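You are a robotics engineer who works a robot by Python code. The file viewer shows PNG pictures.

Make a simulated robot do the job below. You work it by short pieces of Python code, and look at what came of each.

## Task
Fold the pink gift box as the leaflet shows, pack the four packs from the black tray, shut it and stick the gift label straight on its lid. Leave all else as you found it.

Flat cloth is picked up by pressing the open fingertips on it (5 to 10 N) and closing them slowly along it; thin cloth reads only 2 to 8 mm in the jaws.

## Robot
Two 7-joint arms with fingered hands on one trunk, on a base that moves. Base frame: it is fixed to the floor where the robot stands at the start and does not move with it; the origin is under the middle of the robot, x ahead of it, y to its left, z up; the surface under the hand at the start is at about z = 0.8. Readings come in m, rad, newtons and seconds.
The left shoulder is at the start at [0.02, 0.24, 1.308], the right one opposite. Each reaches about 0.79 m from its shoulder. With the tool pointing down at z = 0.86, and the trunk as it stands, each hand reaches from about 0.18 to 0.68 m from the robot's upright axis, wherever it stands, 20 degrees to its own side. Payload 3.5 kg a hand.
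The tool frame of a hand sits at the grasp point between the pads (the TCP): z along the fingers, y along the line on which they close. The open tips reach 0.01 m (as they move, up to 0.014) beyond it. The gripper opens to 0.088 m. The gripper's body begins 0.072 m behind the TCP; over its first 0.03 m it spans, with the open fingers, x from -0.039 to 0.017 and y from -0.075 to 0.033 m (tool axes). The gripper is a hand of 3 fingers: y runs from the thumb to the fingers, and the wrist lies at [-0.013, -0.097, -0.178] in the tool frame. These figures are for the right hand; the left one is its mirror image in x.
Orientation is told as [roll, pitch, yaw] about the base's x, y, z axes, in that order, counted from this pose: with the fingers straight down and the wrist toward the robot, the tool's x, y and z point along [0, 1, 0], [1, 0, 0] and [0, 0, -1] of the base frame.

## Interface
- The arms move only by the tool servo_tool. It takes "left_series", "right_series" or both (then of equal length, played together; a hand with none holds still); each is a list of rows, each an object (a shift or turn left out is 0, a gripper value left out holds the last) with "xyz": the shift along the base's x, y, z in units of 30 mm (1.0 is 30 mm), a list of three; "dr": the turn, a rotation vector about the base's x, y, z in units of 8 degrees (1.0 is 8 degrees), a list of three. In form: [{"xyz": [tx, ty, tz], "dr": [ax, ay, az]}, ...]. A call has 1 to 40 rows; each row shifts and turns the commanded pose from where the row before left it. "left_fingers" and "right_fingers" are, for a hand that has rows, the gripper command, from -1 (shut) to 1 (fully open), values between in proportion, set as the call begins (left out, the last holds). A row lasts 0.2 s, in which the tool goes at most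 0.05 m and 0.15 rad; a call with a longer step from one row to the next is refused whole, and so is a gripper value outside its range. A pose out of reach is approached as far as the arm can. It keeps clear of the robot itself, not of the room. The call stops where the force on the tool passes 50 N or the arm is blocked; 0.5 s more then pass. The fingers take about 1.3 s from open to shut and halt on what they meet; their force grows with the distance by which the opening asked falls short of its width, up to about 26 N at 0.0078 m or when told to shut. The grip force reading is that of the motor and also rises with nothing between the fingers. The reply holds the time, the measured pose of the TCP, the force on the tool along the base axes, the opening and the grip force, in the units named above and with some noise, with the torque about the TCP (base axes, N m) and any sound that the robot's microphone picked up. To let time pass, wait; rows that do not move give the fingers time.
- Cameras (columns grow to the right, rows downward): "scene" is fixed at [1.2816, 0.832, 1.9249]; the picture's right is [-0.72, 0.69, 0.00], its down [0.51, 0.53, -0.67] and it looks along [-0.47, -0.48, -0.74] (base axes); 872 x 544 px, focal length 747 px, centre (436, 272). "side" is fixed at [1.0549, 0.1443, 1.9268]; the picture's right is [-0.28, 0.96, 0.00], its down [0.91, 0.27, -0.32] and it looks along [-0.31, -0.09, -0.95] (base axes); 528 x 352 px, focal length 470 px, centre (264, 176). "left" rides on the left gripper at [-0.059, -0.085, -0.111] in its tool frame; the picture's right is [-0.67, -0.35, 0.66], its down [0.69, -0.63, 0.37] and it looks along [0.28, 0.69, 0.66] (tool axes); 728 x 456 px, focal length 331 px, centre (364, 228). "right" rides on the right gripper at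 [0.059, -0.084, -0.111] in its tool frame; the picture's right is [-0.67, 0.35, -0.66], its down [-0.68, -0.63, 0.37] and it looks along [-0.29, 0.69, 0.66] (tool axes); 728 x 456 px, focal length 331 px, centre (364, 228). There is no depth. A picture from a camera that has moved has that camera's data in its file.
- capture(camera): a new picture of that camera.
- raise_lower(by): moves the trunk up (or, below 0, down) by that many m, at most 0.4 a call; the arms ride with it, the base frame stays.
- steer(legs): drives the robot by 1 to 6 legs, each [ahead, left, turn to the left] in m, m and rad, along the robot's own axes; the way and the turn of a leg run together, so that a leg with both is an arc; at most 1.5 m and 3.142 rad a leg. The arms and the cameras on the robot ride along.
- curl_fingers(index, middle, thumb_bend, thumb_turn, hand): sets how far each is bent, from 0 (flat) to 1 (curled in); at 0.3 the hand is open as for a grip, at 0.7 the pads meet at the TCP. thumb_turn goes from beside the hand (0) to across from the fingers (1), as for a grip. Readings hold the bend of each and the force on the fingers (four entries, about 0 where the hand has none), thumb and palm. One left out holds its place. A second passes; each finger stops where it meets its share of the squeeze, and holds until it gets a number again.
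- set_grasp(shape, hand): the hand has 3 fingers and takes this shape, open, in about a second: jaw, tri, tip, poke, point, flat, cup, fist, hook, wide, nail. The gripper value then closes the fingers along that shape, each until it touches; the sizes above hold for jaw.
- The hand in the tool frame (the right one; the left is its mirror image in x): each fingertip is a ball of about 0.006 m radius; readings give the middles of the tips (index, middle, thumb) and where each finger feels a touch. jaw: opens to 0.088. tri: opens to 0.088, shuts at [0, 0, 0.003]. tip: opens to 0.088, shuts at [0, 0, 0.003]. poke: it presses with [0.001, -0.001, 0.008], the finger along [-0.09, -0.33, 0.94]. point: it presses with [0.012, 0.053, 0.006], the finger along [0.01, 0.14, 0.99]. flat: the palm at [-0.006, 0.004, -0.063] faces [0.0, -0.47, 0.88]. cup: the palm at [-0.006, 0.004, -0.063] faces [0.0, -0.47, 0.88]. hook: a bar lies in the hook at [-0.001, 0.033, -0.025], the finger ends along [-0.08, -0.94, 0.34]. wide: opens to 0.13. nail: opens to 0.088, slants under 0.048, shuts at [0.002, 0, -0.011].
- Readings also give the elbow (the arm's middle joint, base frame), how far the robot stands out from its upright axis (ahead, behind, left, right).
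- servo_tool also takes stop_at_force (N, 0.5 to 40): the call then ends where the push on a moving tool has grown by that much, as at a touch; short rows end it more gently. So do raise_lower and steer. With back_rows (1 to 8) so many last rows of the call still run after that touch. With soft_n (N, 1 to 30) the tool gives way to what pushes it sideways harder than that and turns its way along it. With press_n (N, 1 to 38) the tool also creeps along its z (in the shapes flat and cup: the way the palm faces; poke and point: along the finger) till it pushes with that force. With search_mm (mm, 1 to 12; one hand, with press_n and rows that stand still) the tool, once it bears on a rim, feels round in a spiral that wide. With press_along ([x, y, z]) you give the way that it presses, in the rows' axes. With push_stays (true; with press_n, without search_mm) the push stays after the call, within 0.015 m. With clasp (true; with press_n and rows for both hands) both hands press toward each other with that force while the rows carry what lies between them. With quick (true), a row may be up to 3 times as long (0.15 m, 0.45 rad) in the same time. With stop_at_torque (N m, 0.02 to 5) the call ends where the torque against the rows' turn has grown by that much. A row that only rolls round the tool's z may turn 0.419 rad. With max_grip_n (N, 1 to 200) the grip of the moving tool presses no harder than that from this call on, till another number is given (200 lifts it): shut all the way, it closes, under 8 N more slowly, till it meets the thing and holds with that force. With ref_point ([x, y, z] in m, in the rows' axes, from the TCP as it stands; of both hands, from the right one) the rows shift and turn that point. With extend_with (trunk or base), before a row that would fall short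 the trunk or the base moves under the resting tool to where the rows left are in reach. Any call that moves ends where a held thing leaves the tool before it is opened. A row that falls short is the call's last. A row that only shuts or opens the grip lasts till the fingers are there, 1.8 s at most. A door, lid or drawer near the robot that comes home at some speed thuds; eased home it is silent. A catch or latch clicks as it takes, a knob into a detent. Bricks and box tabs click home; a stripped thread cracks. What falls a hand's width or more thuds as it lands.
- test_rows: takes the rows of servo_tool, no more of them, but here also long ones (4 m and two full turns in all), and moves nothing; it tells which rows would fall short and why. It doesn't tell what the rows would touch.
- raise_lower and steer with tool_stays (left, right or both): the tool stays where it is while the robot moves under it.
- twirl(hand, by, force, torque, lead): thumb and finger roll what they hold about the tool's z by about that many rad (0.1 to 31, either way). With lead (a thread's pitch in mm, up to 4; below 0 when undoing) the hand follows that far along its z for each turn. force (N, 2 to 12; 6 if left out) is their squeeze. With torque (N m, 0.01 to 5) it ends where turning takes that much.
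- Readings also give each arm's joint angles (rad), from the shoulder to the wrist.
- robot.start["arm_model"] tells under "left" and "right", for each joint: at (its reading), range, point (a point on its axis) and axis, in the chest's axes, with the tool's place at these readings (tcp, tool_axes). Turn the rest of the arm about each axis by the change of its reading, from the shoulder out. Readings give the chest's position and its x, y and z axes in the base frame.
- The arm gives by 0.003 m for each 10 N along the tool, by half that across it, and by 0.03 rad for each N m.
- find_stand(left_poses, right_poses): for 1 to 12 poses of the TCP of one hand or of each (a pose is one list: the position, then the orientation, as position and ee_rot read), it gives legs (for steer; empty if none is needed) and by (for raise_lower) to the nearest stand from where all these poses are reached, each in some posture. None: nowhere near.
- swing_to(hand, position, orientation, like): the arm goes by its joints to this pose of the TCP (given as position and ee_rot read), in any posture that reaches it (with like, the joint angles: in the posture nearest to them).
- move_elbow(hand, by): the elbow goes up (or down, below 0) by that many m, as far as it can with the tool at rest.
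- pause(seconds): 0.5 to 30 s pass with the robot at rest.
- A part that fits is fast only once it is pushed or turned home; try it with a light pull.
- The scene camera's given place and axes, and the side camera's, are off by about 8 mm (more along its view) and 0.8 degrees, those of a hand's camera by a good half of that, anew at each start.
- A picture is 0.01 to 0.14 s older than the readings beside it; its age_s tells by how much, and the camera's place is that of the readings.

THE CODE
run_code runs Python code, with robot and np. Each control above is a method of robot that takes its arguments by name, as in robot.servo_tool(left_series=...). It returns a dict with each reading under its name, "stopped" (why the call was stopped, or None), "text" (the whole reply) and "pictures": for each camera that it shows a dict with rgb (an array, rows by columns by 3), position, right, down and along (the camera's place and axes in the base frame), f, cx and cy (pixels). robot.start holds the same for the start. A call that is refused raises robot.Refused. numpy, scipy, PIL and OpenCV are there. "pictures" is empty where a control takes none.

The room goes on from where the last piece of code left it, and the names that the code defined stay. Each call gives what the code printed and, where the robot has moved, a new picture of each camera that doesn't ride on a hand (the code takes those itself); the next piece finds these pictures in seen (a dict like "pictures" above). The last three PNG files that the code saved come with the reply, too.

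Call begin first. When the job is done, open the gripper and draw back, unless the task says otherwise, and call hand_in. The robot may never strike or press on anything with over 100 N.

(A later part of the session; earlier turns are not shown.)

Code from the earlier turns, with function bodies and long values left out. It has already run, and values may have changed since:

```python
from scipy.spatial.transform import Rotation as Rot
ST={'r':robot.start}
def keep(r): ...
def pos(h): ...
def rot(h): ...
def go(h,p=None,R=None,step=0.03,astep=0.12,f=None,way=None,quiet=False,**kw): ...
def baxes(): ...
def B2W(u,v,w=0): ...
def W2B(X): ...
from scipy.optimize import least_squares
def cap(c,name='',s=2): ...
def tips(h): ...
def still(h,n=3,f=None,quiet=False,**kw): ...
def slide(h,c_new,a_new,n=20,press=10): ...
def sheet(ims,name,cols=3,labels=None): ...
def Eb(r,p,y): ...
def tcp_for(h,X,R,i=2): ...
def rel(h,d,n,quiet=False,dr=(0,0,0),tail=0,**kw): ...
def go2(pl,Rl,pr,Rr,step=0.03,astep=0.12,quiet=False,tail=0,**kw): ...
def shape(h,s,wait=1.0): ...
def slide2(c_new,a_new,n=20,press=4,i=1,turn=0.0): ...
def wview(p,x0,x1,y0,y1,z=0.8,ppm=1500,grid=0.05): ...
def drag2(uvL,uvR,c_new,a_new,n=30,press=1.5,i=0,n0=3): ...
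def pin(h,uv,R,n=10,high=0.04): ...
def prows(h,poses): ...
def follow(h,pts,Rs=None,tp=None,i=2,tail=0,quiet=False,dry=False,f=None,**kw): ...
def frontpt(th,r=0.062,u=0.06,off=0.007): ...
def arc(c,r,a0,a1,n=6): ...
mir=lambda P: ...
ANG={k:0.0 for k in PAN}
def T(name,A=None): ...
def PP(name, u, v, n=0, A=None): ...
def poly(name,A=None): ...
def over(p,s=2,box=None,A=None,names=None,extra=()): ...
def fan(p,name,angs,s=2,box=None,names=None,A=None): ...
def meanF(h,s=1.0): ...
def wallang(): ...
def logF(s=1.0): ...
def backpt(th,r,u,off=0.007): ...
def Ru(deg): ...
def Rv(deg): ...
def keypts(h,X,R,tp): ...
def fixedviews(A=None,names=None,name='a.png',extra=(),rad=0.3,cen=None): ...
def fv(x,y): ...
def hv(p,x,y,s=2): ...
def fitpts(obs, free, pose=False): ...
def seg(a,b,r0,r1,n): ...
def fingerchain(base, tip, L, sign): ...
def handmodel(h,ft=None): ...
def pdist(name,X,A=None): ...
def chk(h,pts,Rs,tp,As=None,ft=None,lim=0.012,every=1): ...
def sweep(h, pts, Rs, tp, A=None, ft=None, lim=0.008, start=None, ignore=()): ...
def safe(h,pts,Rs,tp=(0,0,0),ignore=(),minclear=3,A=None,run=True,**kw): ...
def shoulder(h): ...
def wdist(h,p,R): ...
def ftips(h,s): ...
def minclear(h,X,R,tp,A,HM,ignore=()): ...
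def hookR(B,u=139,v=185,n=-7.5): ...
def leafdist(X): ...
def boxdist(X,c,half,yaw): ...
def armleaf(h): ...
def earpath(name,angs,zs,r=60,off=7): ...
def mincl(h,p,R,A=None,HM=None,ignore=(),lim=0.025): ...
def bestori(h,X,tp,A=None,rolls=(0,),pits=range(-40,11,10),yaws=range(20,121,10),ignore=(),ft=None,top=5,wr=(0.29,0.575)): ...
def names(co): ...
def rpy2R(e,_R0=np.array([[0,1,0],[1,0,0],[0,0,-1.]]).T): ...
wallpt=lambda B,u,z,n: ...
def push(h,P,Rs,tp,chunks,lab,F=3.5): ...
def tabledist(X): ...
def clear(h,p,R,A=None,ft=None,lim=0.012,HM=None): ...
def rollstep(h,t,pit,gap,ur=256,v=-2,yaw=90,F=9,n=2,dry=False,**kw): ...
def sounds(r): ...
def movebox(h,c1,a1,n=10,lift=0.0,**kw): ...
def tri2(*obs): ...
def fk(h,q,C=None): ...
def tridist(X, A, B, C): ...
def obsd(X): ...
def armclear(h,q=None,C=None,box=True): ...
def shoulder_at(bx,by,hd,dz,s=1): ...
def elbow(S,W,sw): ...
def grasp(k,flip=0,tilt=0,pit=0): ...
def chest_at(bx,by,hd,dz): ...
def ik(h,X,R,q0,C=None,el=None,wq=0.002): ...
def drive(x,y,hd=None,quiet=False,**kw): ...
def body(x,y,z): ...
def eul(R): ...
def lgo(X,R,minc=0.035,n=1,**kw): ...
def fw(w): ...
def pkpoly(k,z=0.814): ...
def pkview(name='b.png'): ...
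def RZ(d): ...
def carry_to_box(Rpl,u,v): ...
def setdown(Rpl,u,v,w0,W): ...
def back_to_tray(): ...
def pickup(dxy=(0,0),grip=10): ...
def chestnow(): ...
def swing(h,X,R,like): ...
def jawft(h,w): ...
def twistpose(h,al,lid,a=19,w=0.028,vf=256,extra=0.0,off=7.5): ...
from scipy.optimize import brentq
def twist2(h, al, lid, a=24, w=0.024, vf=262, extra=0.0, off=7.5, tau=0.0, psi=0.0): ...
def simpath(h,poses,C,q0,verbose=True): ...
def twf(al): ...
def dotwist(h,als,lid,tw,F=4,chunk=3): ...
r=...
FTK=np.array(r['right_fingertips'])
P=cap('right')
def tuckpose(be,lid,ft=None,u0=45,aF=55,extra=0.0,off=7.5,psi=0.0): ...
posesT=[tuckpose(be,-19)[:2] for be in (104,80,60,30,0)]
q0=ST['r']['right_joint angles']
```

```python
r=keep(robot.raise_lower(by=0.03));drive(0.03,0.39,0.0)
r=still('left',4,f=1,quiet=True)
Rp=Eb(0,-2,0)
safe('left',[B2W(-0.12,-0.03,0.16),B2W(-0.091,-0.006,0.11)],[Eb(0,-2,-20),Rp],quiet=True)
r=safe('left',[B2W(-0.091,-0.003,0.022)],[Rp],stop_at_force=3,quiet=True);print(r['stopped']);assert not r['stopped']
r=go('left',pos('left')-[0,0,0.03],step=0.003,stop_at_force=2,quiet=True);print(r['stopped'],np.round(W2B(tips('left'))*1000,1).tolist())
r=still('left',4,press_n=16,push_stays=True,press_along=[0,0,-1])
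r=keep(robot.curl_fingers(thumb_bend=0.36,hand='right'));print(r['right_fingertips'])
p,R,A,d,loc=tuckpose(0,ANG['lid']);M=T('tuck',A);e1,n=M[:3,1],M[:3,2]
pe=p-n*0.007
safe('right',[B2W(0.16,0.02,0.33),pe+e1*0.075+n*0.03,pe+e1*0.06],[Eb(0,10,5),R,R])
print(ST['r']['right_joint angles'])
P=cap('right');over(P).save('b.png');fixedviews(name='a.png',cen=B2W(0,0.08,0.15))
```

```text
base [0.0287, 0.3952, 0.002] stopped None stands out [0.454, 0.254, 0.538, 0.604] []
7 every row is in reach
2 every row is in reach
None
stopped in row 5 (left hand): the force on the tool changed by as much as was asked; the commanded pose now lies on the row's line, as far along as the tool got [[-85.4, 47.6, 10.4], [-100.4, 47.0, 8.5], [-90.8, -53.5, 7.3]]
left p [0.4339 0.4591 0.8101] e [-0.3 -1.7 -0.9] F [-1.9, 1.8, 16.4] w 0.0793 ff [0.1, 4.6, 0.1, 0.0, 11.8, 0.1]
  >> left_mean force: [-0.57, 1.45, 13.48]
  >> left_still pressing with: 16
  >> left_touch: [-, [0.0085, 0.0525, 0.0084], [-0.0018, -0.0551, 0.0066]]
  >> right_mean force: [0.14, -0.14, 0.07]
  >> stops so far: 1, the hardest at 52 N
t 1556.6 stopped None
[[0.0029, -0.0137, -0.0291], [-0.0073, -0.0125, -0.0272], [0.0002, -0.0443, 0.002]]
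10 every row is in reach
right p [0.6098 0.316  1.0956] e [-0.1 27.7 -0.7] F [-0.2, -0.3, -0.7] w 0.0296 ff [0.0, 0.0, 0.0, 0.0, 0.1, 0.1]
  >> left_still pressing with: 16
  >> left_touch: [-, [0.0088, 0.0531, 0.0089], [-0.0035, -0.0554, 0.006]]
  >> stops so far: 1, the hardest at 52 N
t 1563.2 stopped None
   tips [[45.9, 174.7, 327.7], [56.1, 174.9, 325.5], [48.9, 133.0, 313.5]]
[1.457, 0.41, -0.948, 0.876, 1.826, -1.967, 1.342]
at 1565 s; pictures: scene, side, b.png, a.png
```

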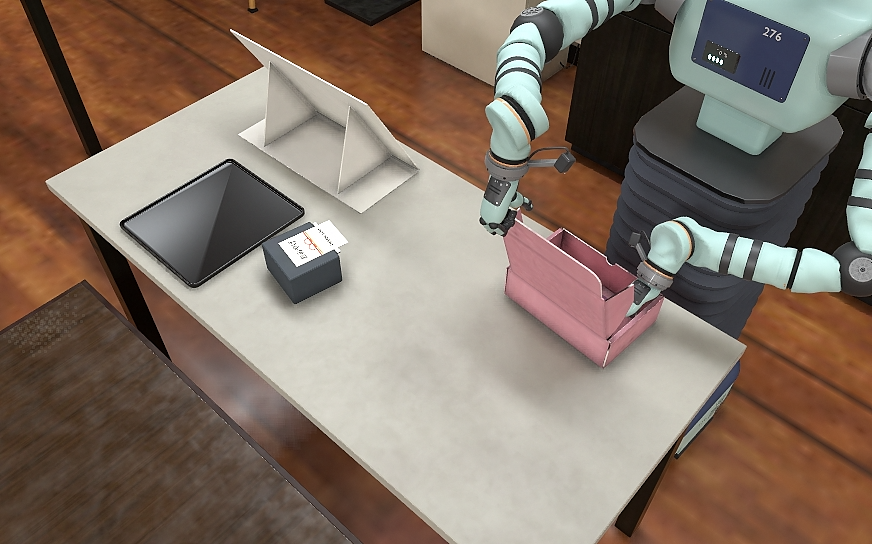

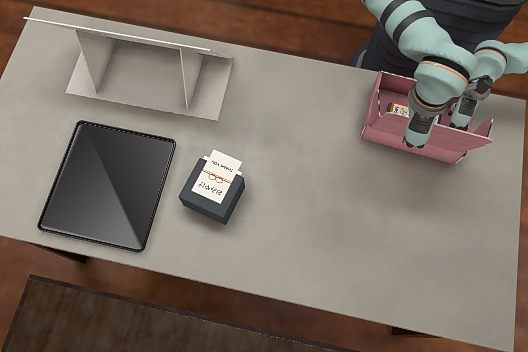

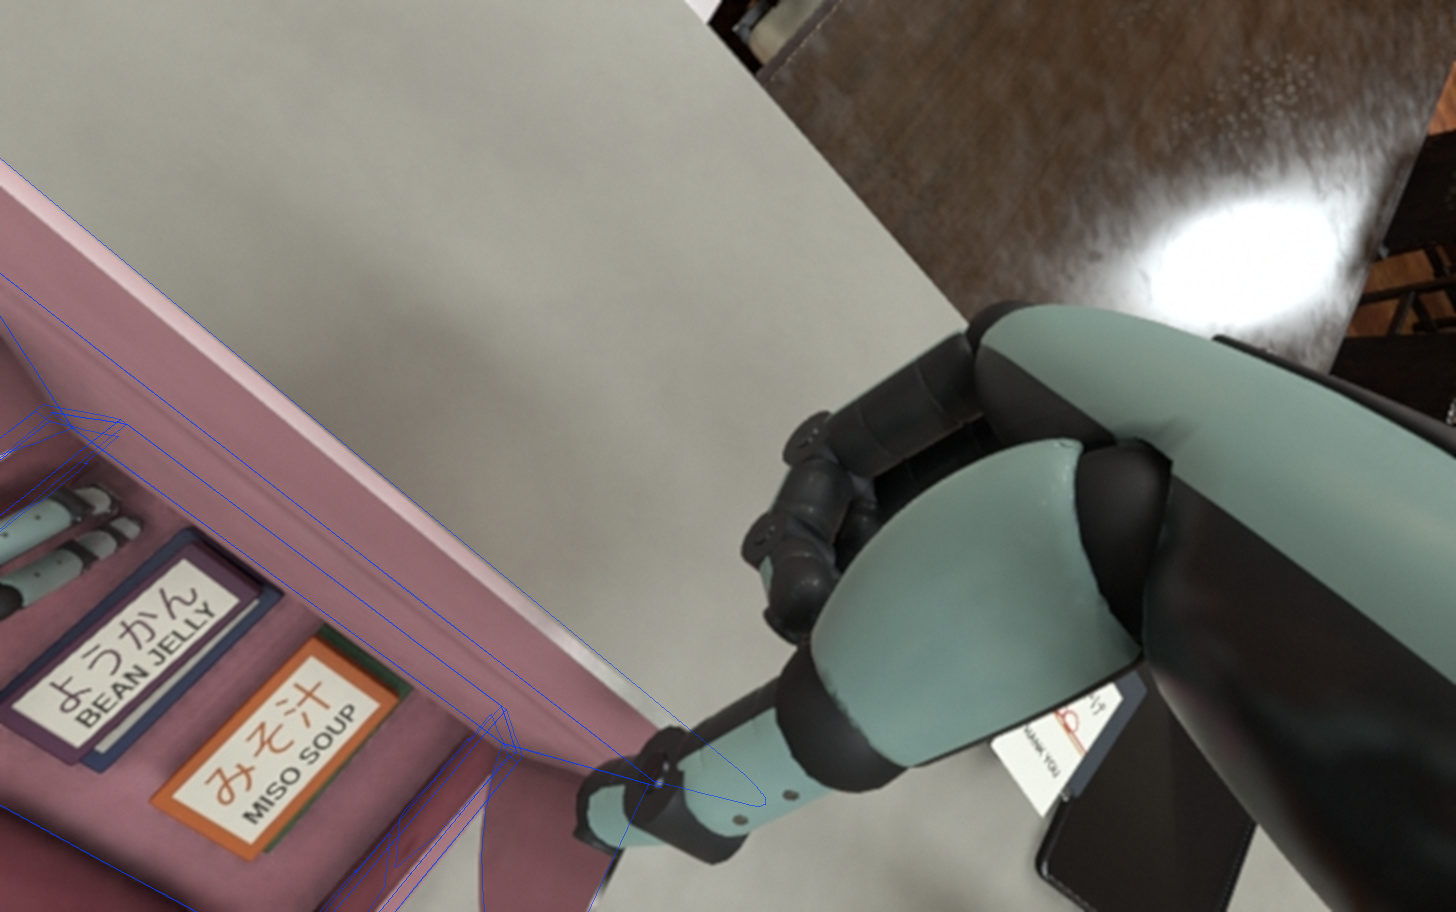

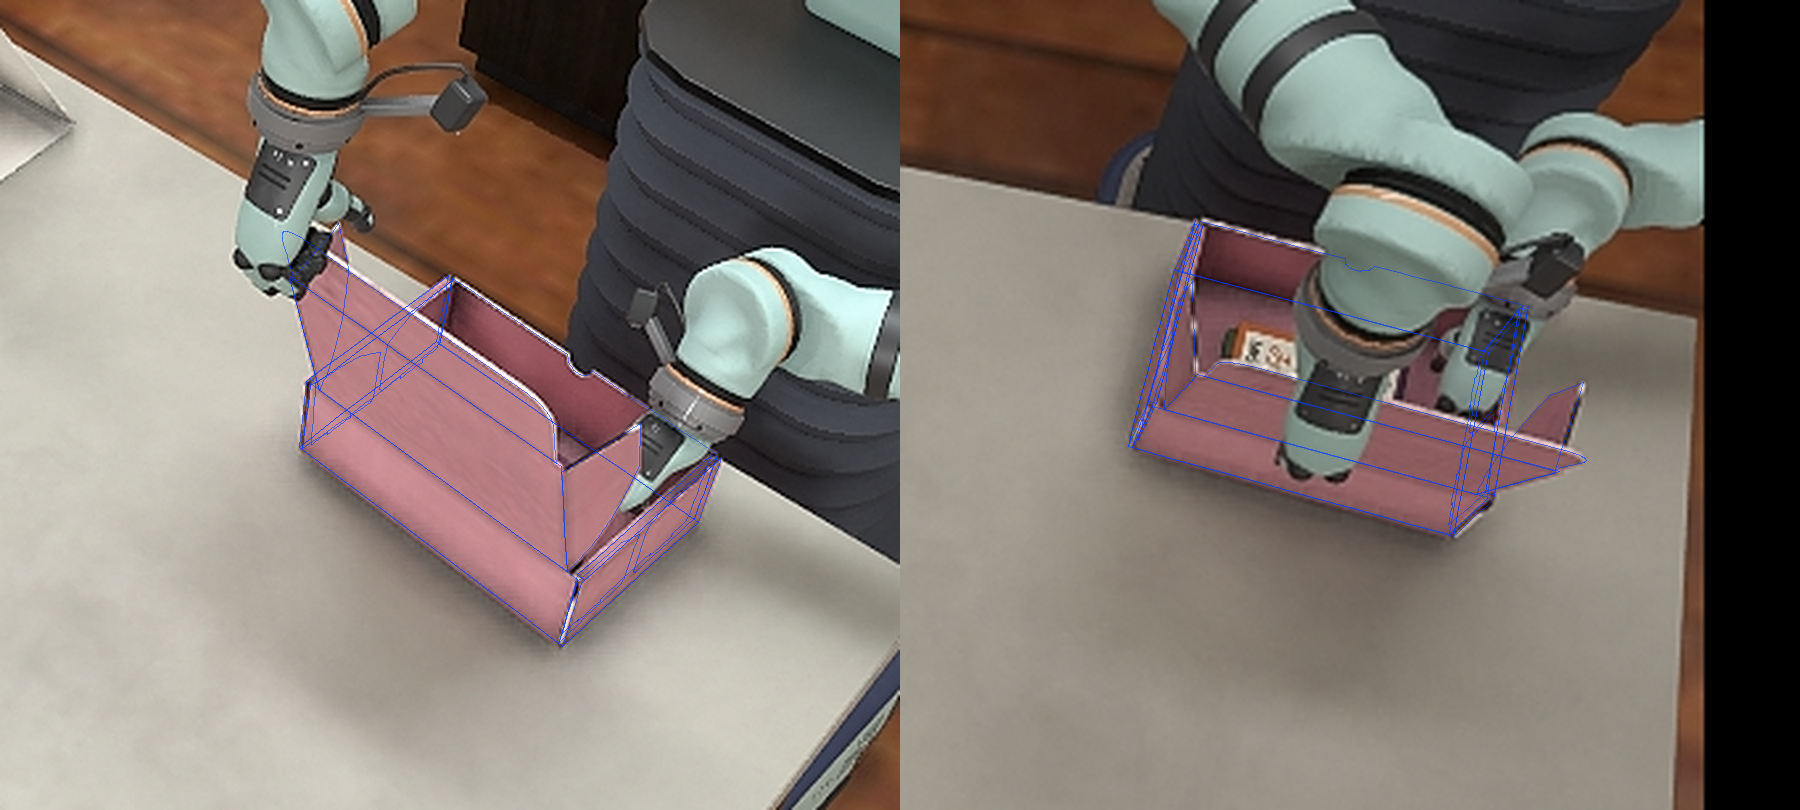

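```python
def tloc(h,be,lid):
    M=T('tuck',{'tuck':be,'lid':lid});loc=(np.linalg.inv(M)@np.c_[tips(h),np.ones(3)].T).T[:,:3]*1000;loc[:,1]-=308;return np.round(loc).tolist()
r=follow('right',[pe+e1*0.03,pe-n*0.0+e1*0.012+n*0.002,p-n*0.004],[R]*3,tp=(0,0,0),stop_at_force=2,quiet=True);print(r['stopped'],r['right_wrist_force'],r['right_finger forces'],tloc('right',0,ANG['lid']))
assert not r['stopped']
r=follow('right',[p],[R],tp=(0,0,0),stop_at_force=2,quiet=True)
r=keep(robot.curl_fingers(thumb_bend=0.47,hand='right'));print(r['right_fingertips'],r['right_finger forces'])
r=keep(robot.curl_fingers(thumb_bend=0.55,hand='right'));print(r['right_fingertips'],r['right_finger forces'],tloc('right',0,ANG['lid']))
def dotuck(bes,lid,F=4,chunk=2):
    h='right'
    for i in range(0,len(bes),chunk):
        PS=[tuckpose(be,lid)[:2] for be in bes[i:i+chunk]]
        r=follow(h,[q[0] for q in PS],[q[1] for q in PS],tp=(0,0,0),stop_at_force=F,quiet=True);be=bes[i:i+chunk][-1]
        print(be,tloc(h,be,lid),r[h+'_wrist_force'],r[h+'_ft_torque'],r[h+'_finger forces'],r['stopped'],'out of reach' in r['text'],sounds(r))
        if r['stopped'] or 'out of reach' in r['text']: return False
    return True
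dotuck(list(range(5,41,5)),-18.5)
ANG['tuck']=38
P=cap('right');over(P).save('b.png');fixedviews(name='a.png',cen=B2W(0,0.08,0.15))
```

```text
None [0.2, 0.3, 0.7] [0.1, 0.1, 0.0, 0.0, 0.3, 0.0] [[46.0, 57.0, -12.0], [56.0, 54.0, -13.0], [49.0, 30.0, 23.0]]
[[0.0029, -0.0137, -0.0291], [-0.0073, -0.0125, -0.0272], [-0.0028, -0.0365, 0.0029]] [0.1, 0.0, 0.1, 0.1, 0.1, 0.1]
[[0.0041, -0.0138, -0.0313], [-0.0073, -0.0125, -0.0272], [0.0028, -0.0232, 0.0015]] [2.7, 0.0, 0.1, 0.0, 2.8, 0.0] [[44.0, 58.0, -8.0], [56.0, 54.0, -8.0], [45.0, 27.0, 7.0]]
10 [[43.0, 56.0, -7.0], [54.0, 51.0, -8.0], [44.0, 24.0, 10.0]] [-0.9, -2.0, 3.8] [0.04, 0.12, -0.02] [3.8, 0.0, 0.1, 0.0, 4.5, 0.0] None False []
20 [[42.0, 61.0, -7.0], [55.0, 52.0, -8.0], [36.0, 26.0, 12.0]] [-1.1, 3.4, -0.2] [-0.04, 0.18, -0.06] [6.8, 0.1, 0.0, 0.0, 7.4, 0.0] None False []
30 [[42.0, 66.0, -7.0], [53.0, 55.0, -8.0], [36.0, 30.0, 15.0]] [-1.0, 4.5, 3.6] [-0.04, 0.36, -0.06] [7.3, 0.0, 0.0, 0.0, 8.2, 0.0] None False []
40 [[45.0, 48.0, -12.0], [56.0, 50.0, -13.0], [37.0, 25.0, 13.0]] [-1.6, 1.0, 0.0] [0.08, 0.12, 0.12] [0.0, 4.6, 0.0, 0.0, 5.2, 0.1] stopped in row 2 (right hand): the force on the tool changed by as much as was asked; the commanded pose now lies on the row's line, as far along as the tool got False []
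at 1580 s; pictures: scene, side, b.png, a.png
```

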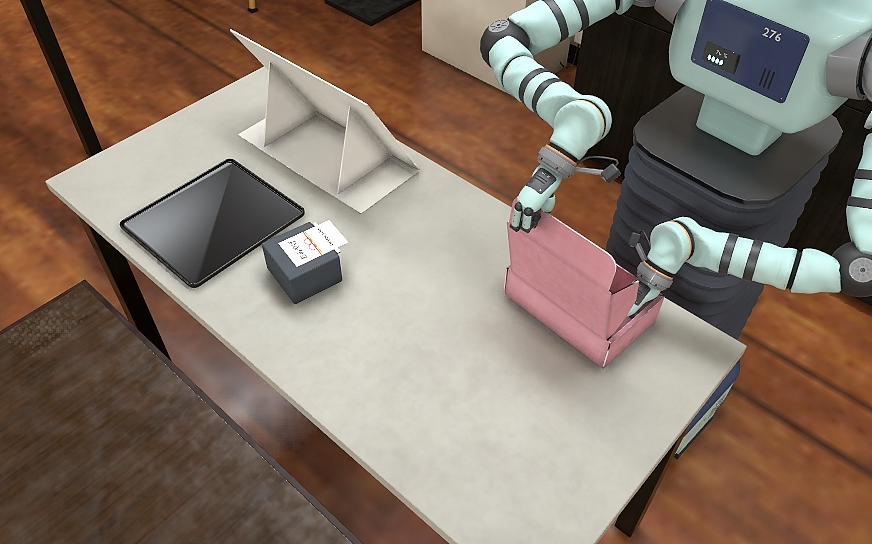

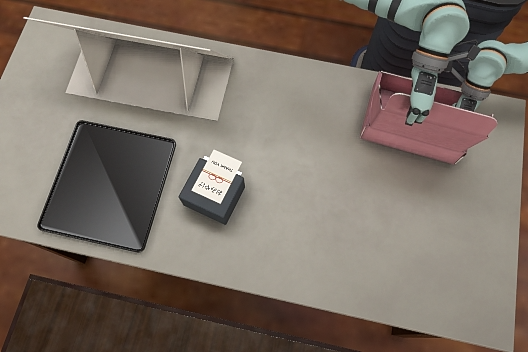

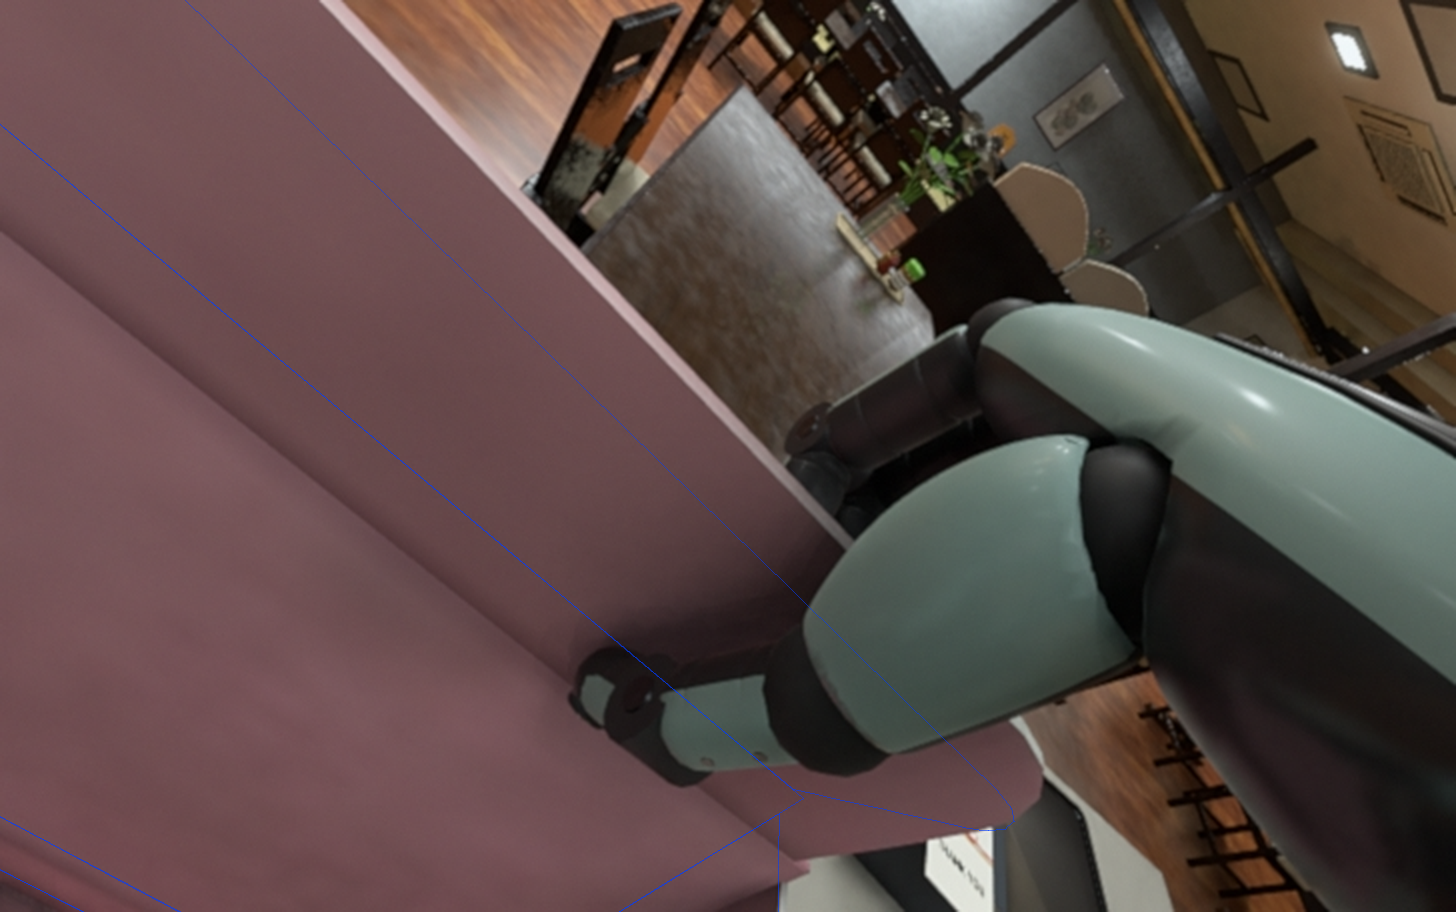

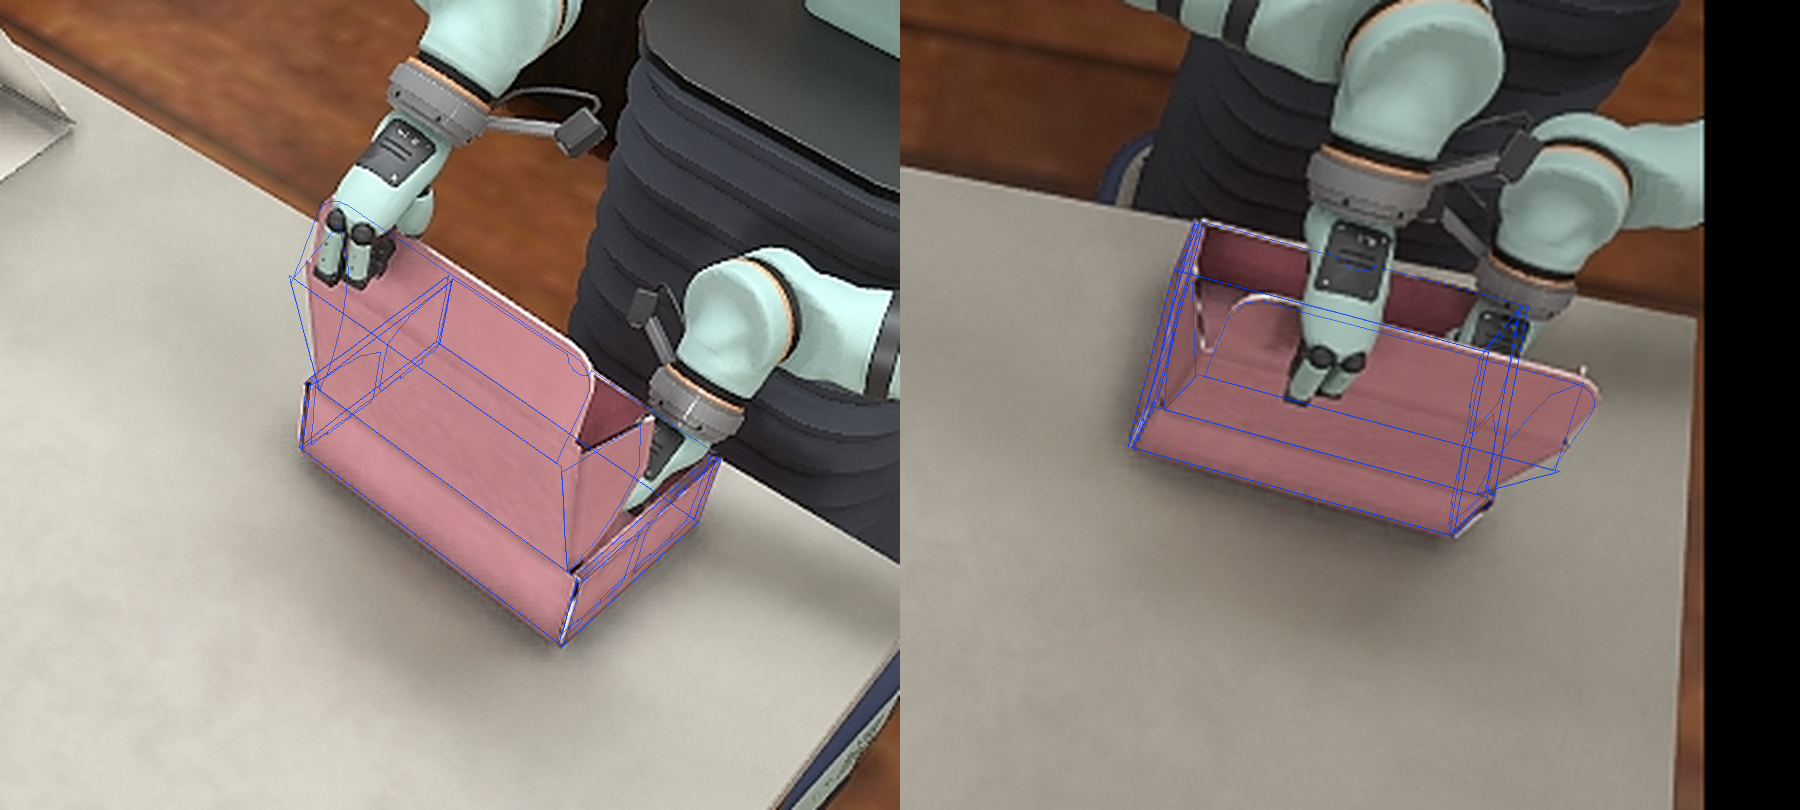

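```python
fitpts([('lid',-112,308,fv(578,446)),('lid',112,308,fv(309,263)),('lid',112,308,fv(1206,350)),('lid',-112,308,fv(1566,444)),('tuck',-104,368,fv(592,370)),('tuck',-104,368,fv(1596,386)),('tuck',104,368,fv(1244,303)),('tuck',104,368,fv(325,205))],['lid','tuck'])
r=ST['r'];print({k:v for k,v in r.items() if k.startswith('right')})
print(tloc('right',ANG['tuck'],ANG['lid']))
```

```text
{'lid': -11.9, 'tuck': 15.3} [0.4372 0.367  0.8   ] -0.7282135249460271 res mm [ 0.7  1.4 -1.8 -2.4 -0.6 -0.4  0.1  1.2 -0.8  0.3  2.4  5.1 -0.1 -1.8  1.3 -6.5]
{'right_position': [0.5707, 0.3168, 1.0486], 'right_ee_rot': [-0.001, -0.176, -0.019], 'right_wrist_force': [-1.6, 1.0, 0.0], 'right_ft_torque': [0.08, 0.12, 0.12], 'right_gripper_width': 0.0181, 'right_gripper_force': 4.5, 'right_shape': 'fingers', 'right_bend': [0.85, 0.86, 0.43, 0.97], 'right_finger forces': [0.0, 4.6, 0.0, 0.0, 5.2, 0.1], 'right_fingertips': [[0.0038, -0.0099, -0.0243], [-0.0077, -0.0092, -0.0264], [0.0111, -0.0294, 0.0027]], 'right_touch': [None, [-0.0113, -0.017, -0.0248], [0.0107, -0.0246, 0.0024]], 'right_joint angles': [1.124, 0.658, -1.049, 1.796, 1.016, -1.74, 1.826], 'right_elbow': [0.3321, 0.0451, 1.1883], "right joints allow a turn about the tool's z of": [0.873, -2.967]}
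[[45.0, 44.0, -13.0], [56.0, 46.0, -14.0], [37.0, 15.0, 3.0]]
at 1580 s; pictures: none, as the robot has not moved
```

```python
r=keep(robot.curl_fingers(thumb_bend=0.64,hand='right'));print(r['right_fingertips'],r['right_finger forces'],r['right_bend'],r.get('right_touch'),r['right_wrist_force'],r['right_ft_torque'])
r=keep(robot.pause(seconds=1));print(r['right_fingertips'],r['right_finger forces'],r['right_bend'],r.get('right_touch'),r['right_wrist_force'],r['right_ft_torque'])
P=cap('right');over(P).save('b.png');fixedviews(name='a.png',cen=B2W(0,0.08,0.15))
```

```text
[[0.0044, -0.0116, -0.0282], [-0.0085, -0.0116, -0.0275], [0.004, -0.0309, 0.0029]] [4.8, 0.1, 0.0, 0.0, 5.4, 0.0] [0.88, 0.87, 0.38, 1.0] [[0.0065, -0.0188, -0.0258], None, [0.0039, -0.0256, 0.0038]] [-0.1, 1.9, 0.1] [0.03, 0.19, -0.05]
[[0.0037, -0.0166, -0.0356], [-0.0096, -0.0121, -0.0272], [0.001, -0.033, 0.0024]] [7.1, 0.0, 0.0, 0.1, 8.2, 0.0] [0.92, 0.87, 0.4, 1.0] [[0.0072, -0.0228, -0.0349], None, [0.0013, -0.0296, 0.0026]] [-0.2, 2.2, -0.3] [0.04, 0.21, -0.07]
at 1586 s; pictures: scene, side, b.png, a.png
```

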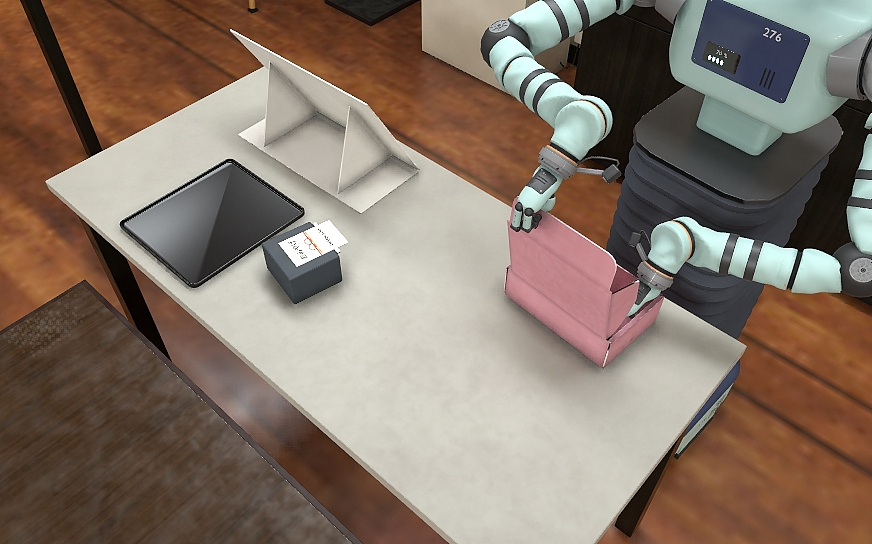

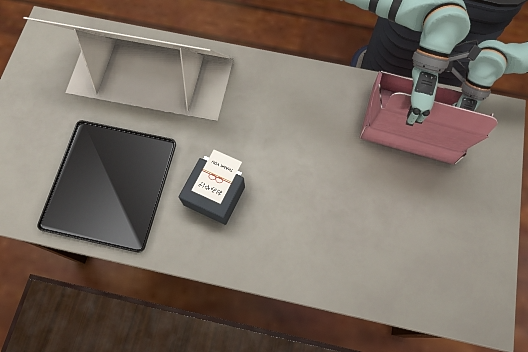

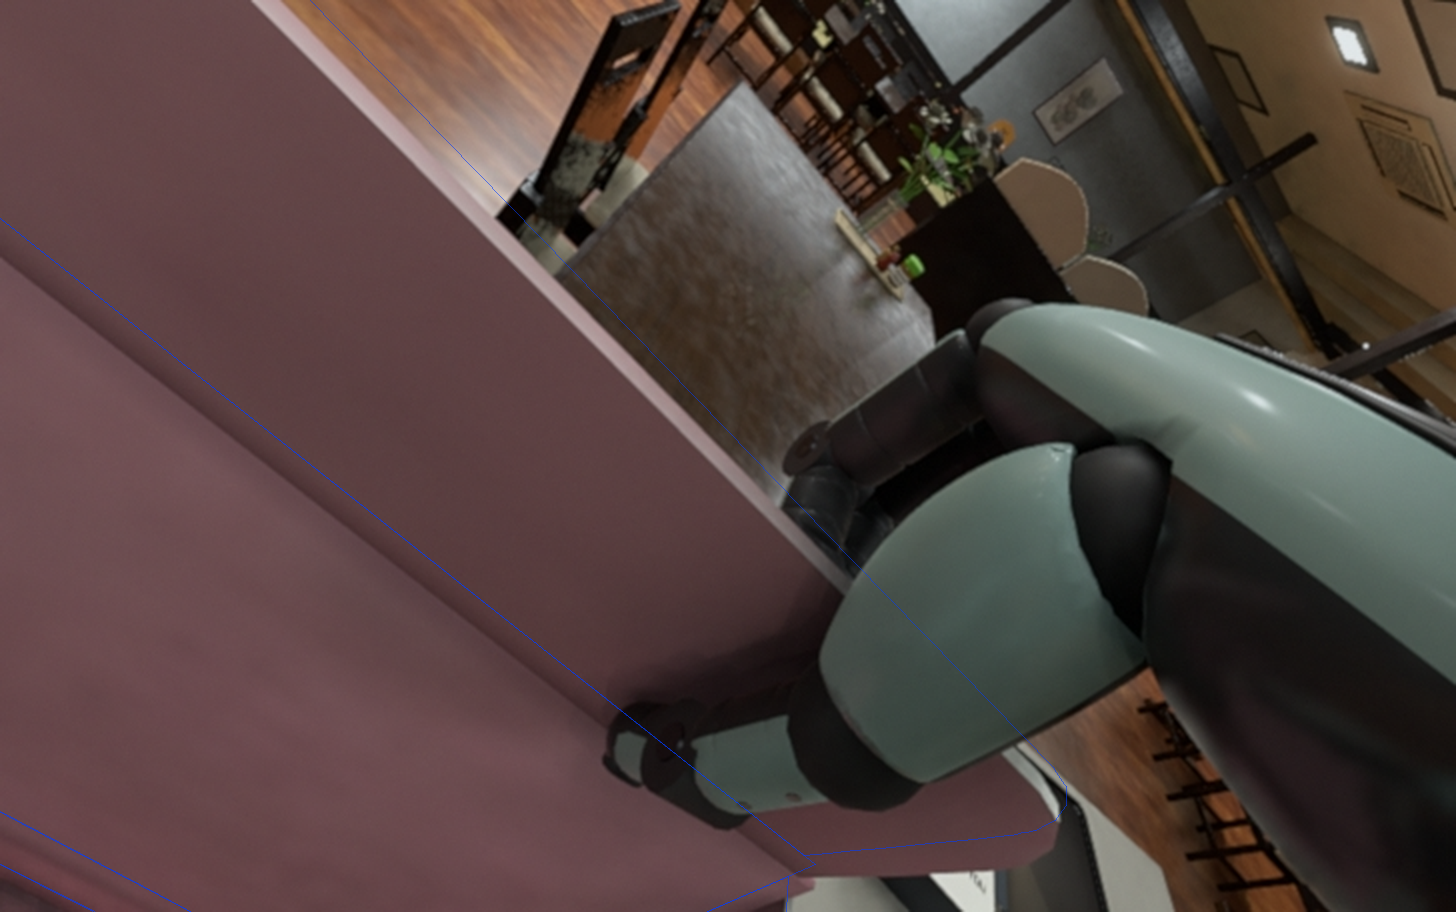

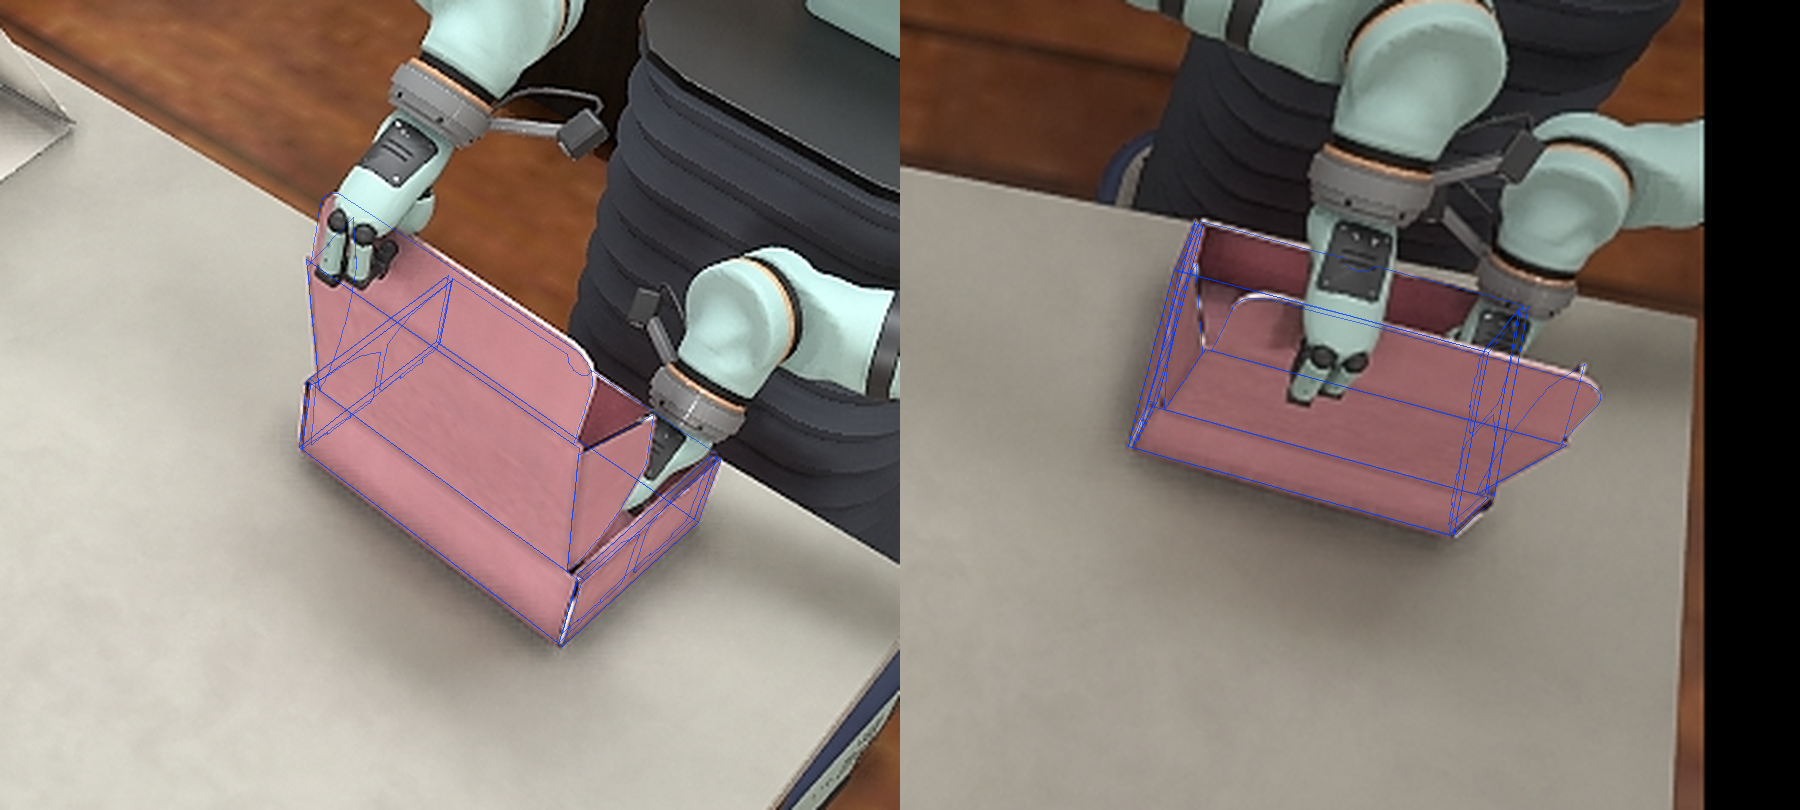

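```python
def esttuck(h='right'):
    r=ST['r'];t=r.get(h+'_touch') or [None]*3;X=[]
    for k,s in ((0,-1.5),(1,-1.5),(2,1.5)):
        if t[k] is not None: X.append((pos(h)+rot(h)@np.array(t[k]),s,k))
    if len(X)<2 or X[-1][2]!=2: return None
    def loc(x):
        Mi=np.linalg.inv(T('tuck',{'lid':x[0],'tuck':x[1]}));return np.array([(Mi@np.r_[q[0],1])[:3]*1000 for q in X])
    s=least_squares(lambda x:np.r_[loc(x)[:,2]-[q[1] for q in X],0.15*(x[0]-ANG['lid'])],[ANG['lid'],ANG['tuck']])
    return s.x,np.round(loc(s.x)[:,1]-308)
def tuckstep(dbe,dlid,n=2,F=5):
    h='right';U=baxes()[0];hinge=PP('lid',0,152.5);cr=PP('lid',0,308);p0,Rh=pos(h),rot(h);P=[];RR=[]
    for t in np.linspace(0,1,n+1)[1:]:
        Q1=Rot.from_rotvec(U*np.radians(dbe*t)).as_matrix();Q2=Rot.from_rotvec(U*np.radians(dlid*t)).as_matrix()
        P.append(hinge+Q2@(cr+Q1@(p0-cr)-hinge));RR.append(Q2@Q1@Rh)
    r=follow(h,P,RR,tp=(0,0,0),stop_at_force=F,quiet=True)
    ANG['tuck']+=dbe;ANG['lid']+=dlid;e=esttuck()
    print('cmd',round(ANG['lid'],1),round(ANG['tuck'],1),'est',None if e is None else (np.round(e[0],1),e[1]),'pitch',round(np.degrees(r['right_ee_rot'][1])),np.round(np.array(r['right_fingertips'])*1000).tolist(),r['right_finger forces'],r['right_wrist_force'],r['right_ft_torque'],r['stopped'],sounds(r))
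    return r,e
ANG['lid']=-11.5;ANG['tuck']=17;print(esttuck())
print(PP('tuck',0,375),PP('tuck',0,375,A={'tuck':27}),PP('lid',0,308)+Rot.from_rotvec(baxes()[0]*np.radians(10)).apply(PP('tuck',0,375)-PP('lid',0,308)))
```

```text
(array([-10.8703,  14.5   ]), array([53., 15.]))
[0.5387 0.3657 1.0933] [0.5272 0.3659 1.091 ] [0.5272 0.3659 1.091 ]
at 1586 s; pictures: none, as the robot has not moved
```

```python
for k in range(5):
    r,e=tuckstep(8,-2 if ANG['lid']>-20 else 0)
    if r['stopped'] or e is None or e[1][0]>63: break
P=cap('right');over(P).save('b.png');fixedviews(name='a.png',cen=B2W(0,0.08,0.15))
```

```text
cmd -13.5 25 est (array([-12.5,  21.8]), array([52., 14.])) pitch -16 [[4.0, -17.0, -36.0], [-10.0, -12.0, -27.0], [0.0, -35.0, 2.0]] [7.1, 0.1, 0.0, 0.1, 8.5, 0.0] [-1.6, 2.8, -0.2] [0.05, 0.31, -0.12] None []
cmd -15.5 33 est (array([-15.1,  29.2]), array([55., 15.])) pitch -22 [[4.0, -16.0, -37.0], [-10.0, -12.0, -27.0], [0.0, -35.0, 2.0]] [7.7, 0.0, 0.1, 0.0, 8.1, 0.0] [-1.4, 2.1, 2.6] [0.06, 0.38, -0.14] None []
cmd -17.5 41 est (array([-16.2,  36.3]), array([54., 15.])) pitch -28 [[4.0, -16.0, -37.0], [-10.0, -12.0, -27.0], [0.0, -35.0, 2.0]] [7.8, 0.1, 0.1, 0.0, 8.4, 0.0] [-1.1, 3.0, 1.4] [0.1, 0.36, -0.15] None []
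cmd -19.5 49 est (array([-18.3,  44.1]), array([53., 14.])) pitch -34 [[4.0, -16.0, -37.0], [-10.0, -12.0, -27.0], [0.0, -35.0, 2.0]] [7.8, 0.0, 0.0, 0.0, 8.3, 0.0] [-0.6, 4.8, 1.7] [0.08, 0.32, -0.15] None []
cmd -21.5 57 est (array([-20.8,  53.1]), array([55., 16.])) pitch -40 [[4.0, -16.0, -37.0], [-10.0, -12.0, -27.0], [-2.0, -35.0, 2.0]] [7.6, 0.0, 0.0, 0.1, 8.2, 0.0] [-1.0, 2.9, 2.3] [0.1, 0.37, -0.1] None []
at 1594 s; pictures: scene, side, b.png, a.png
```

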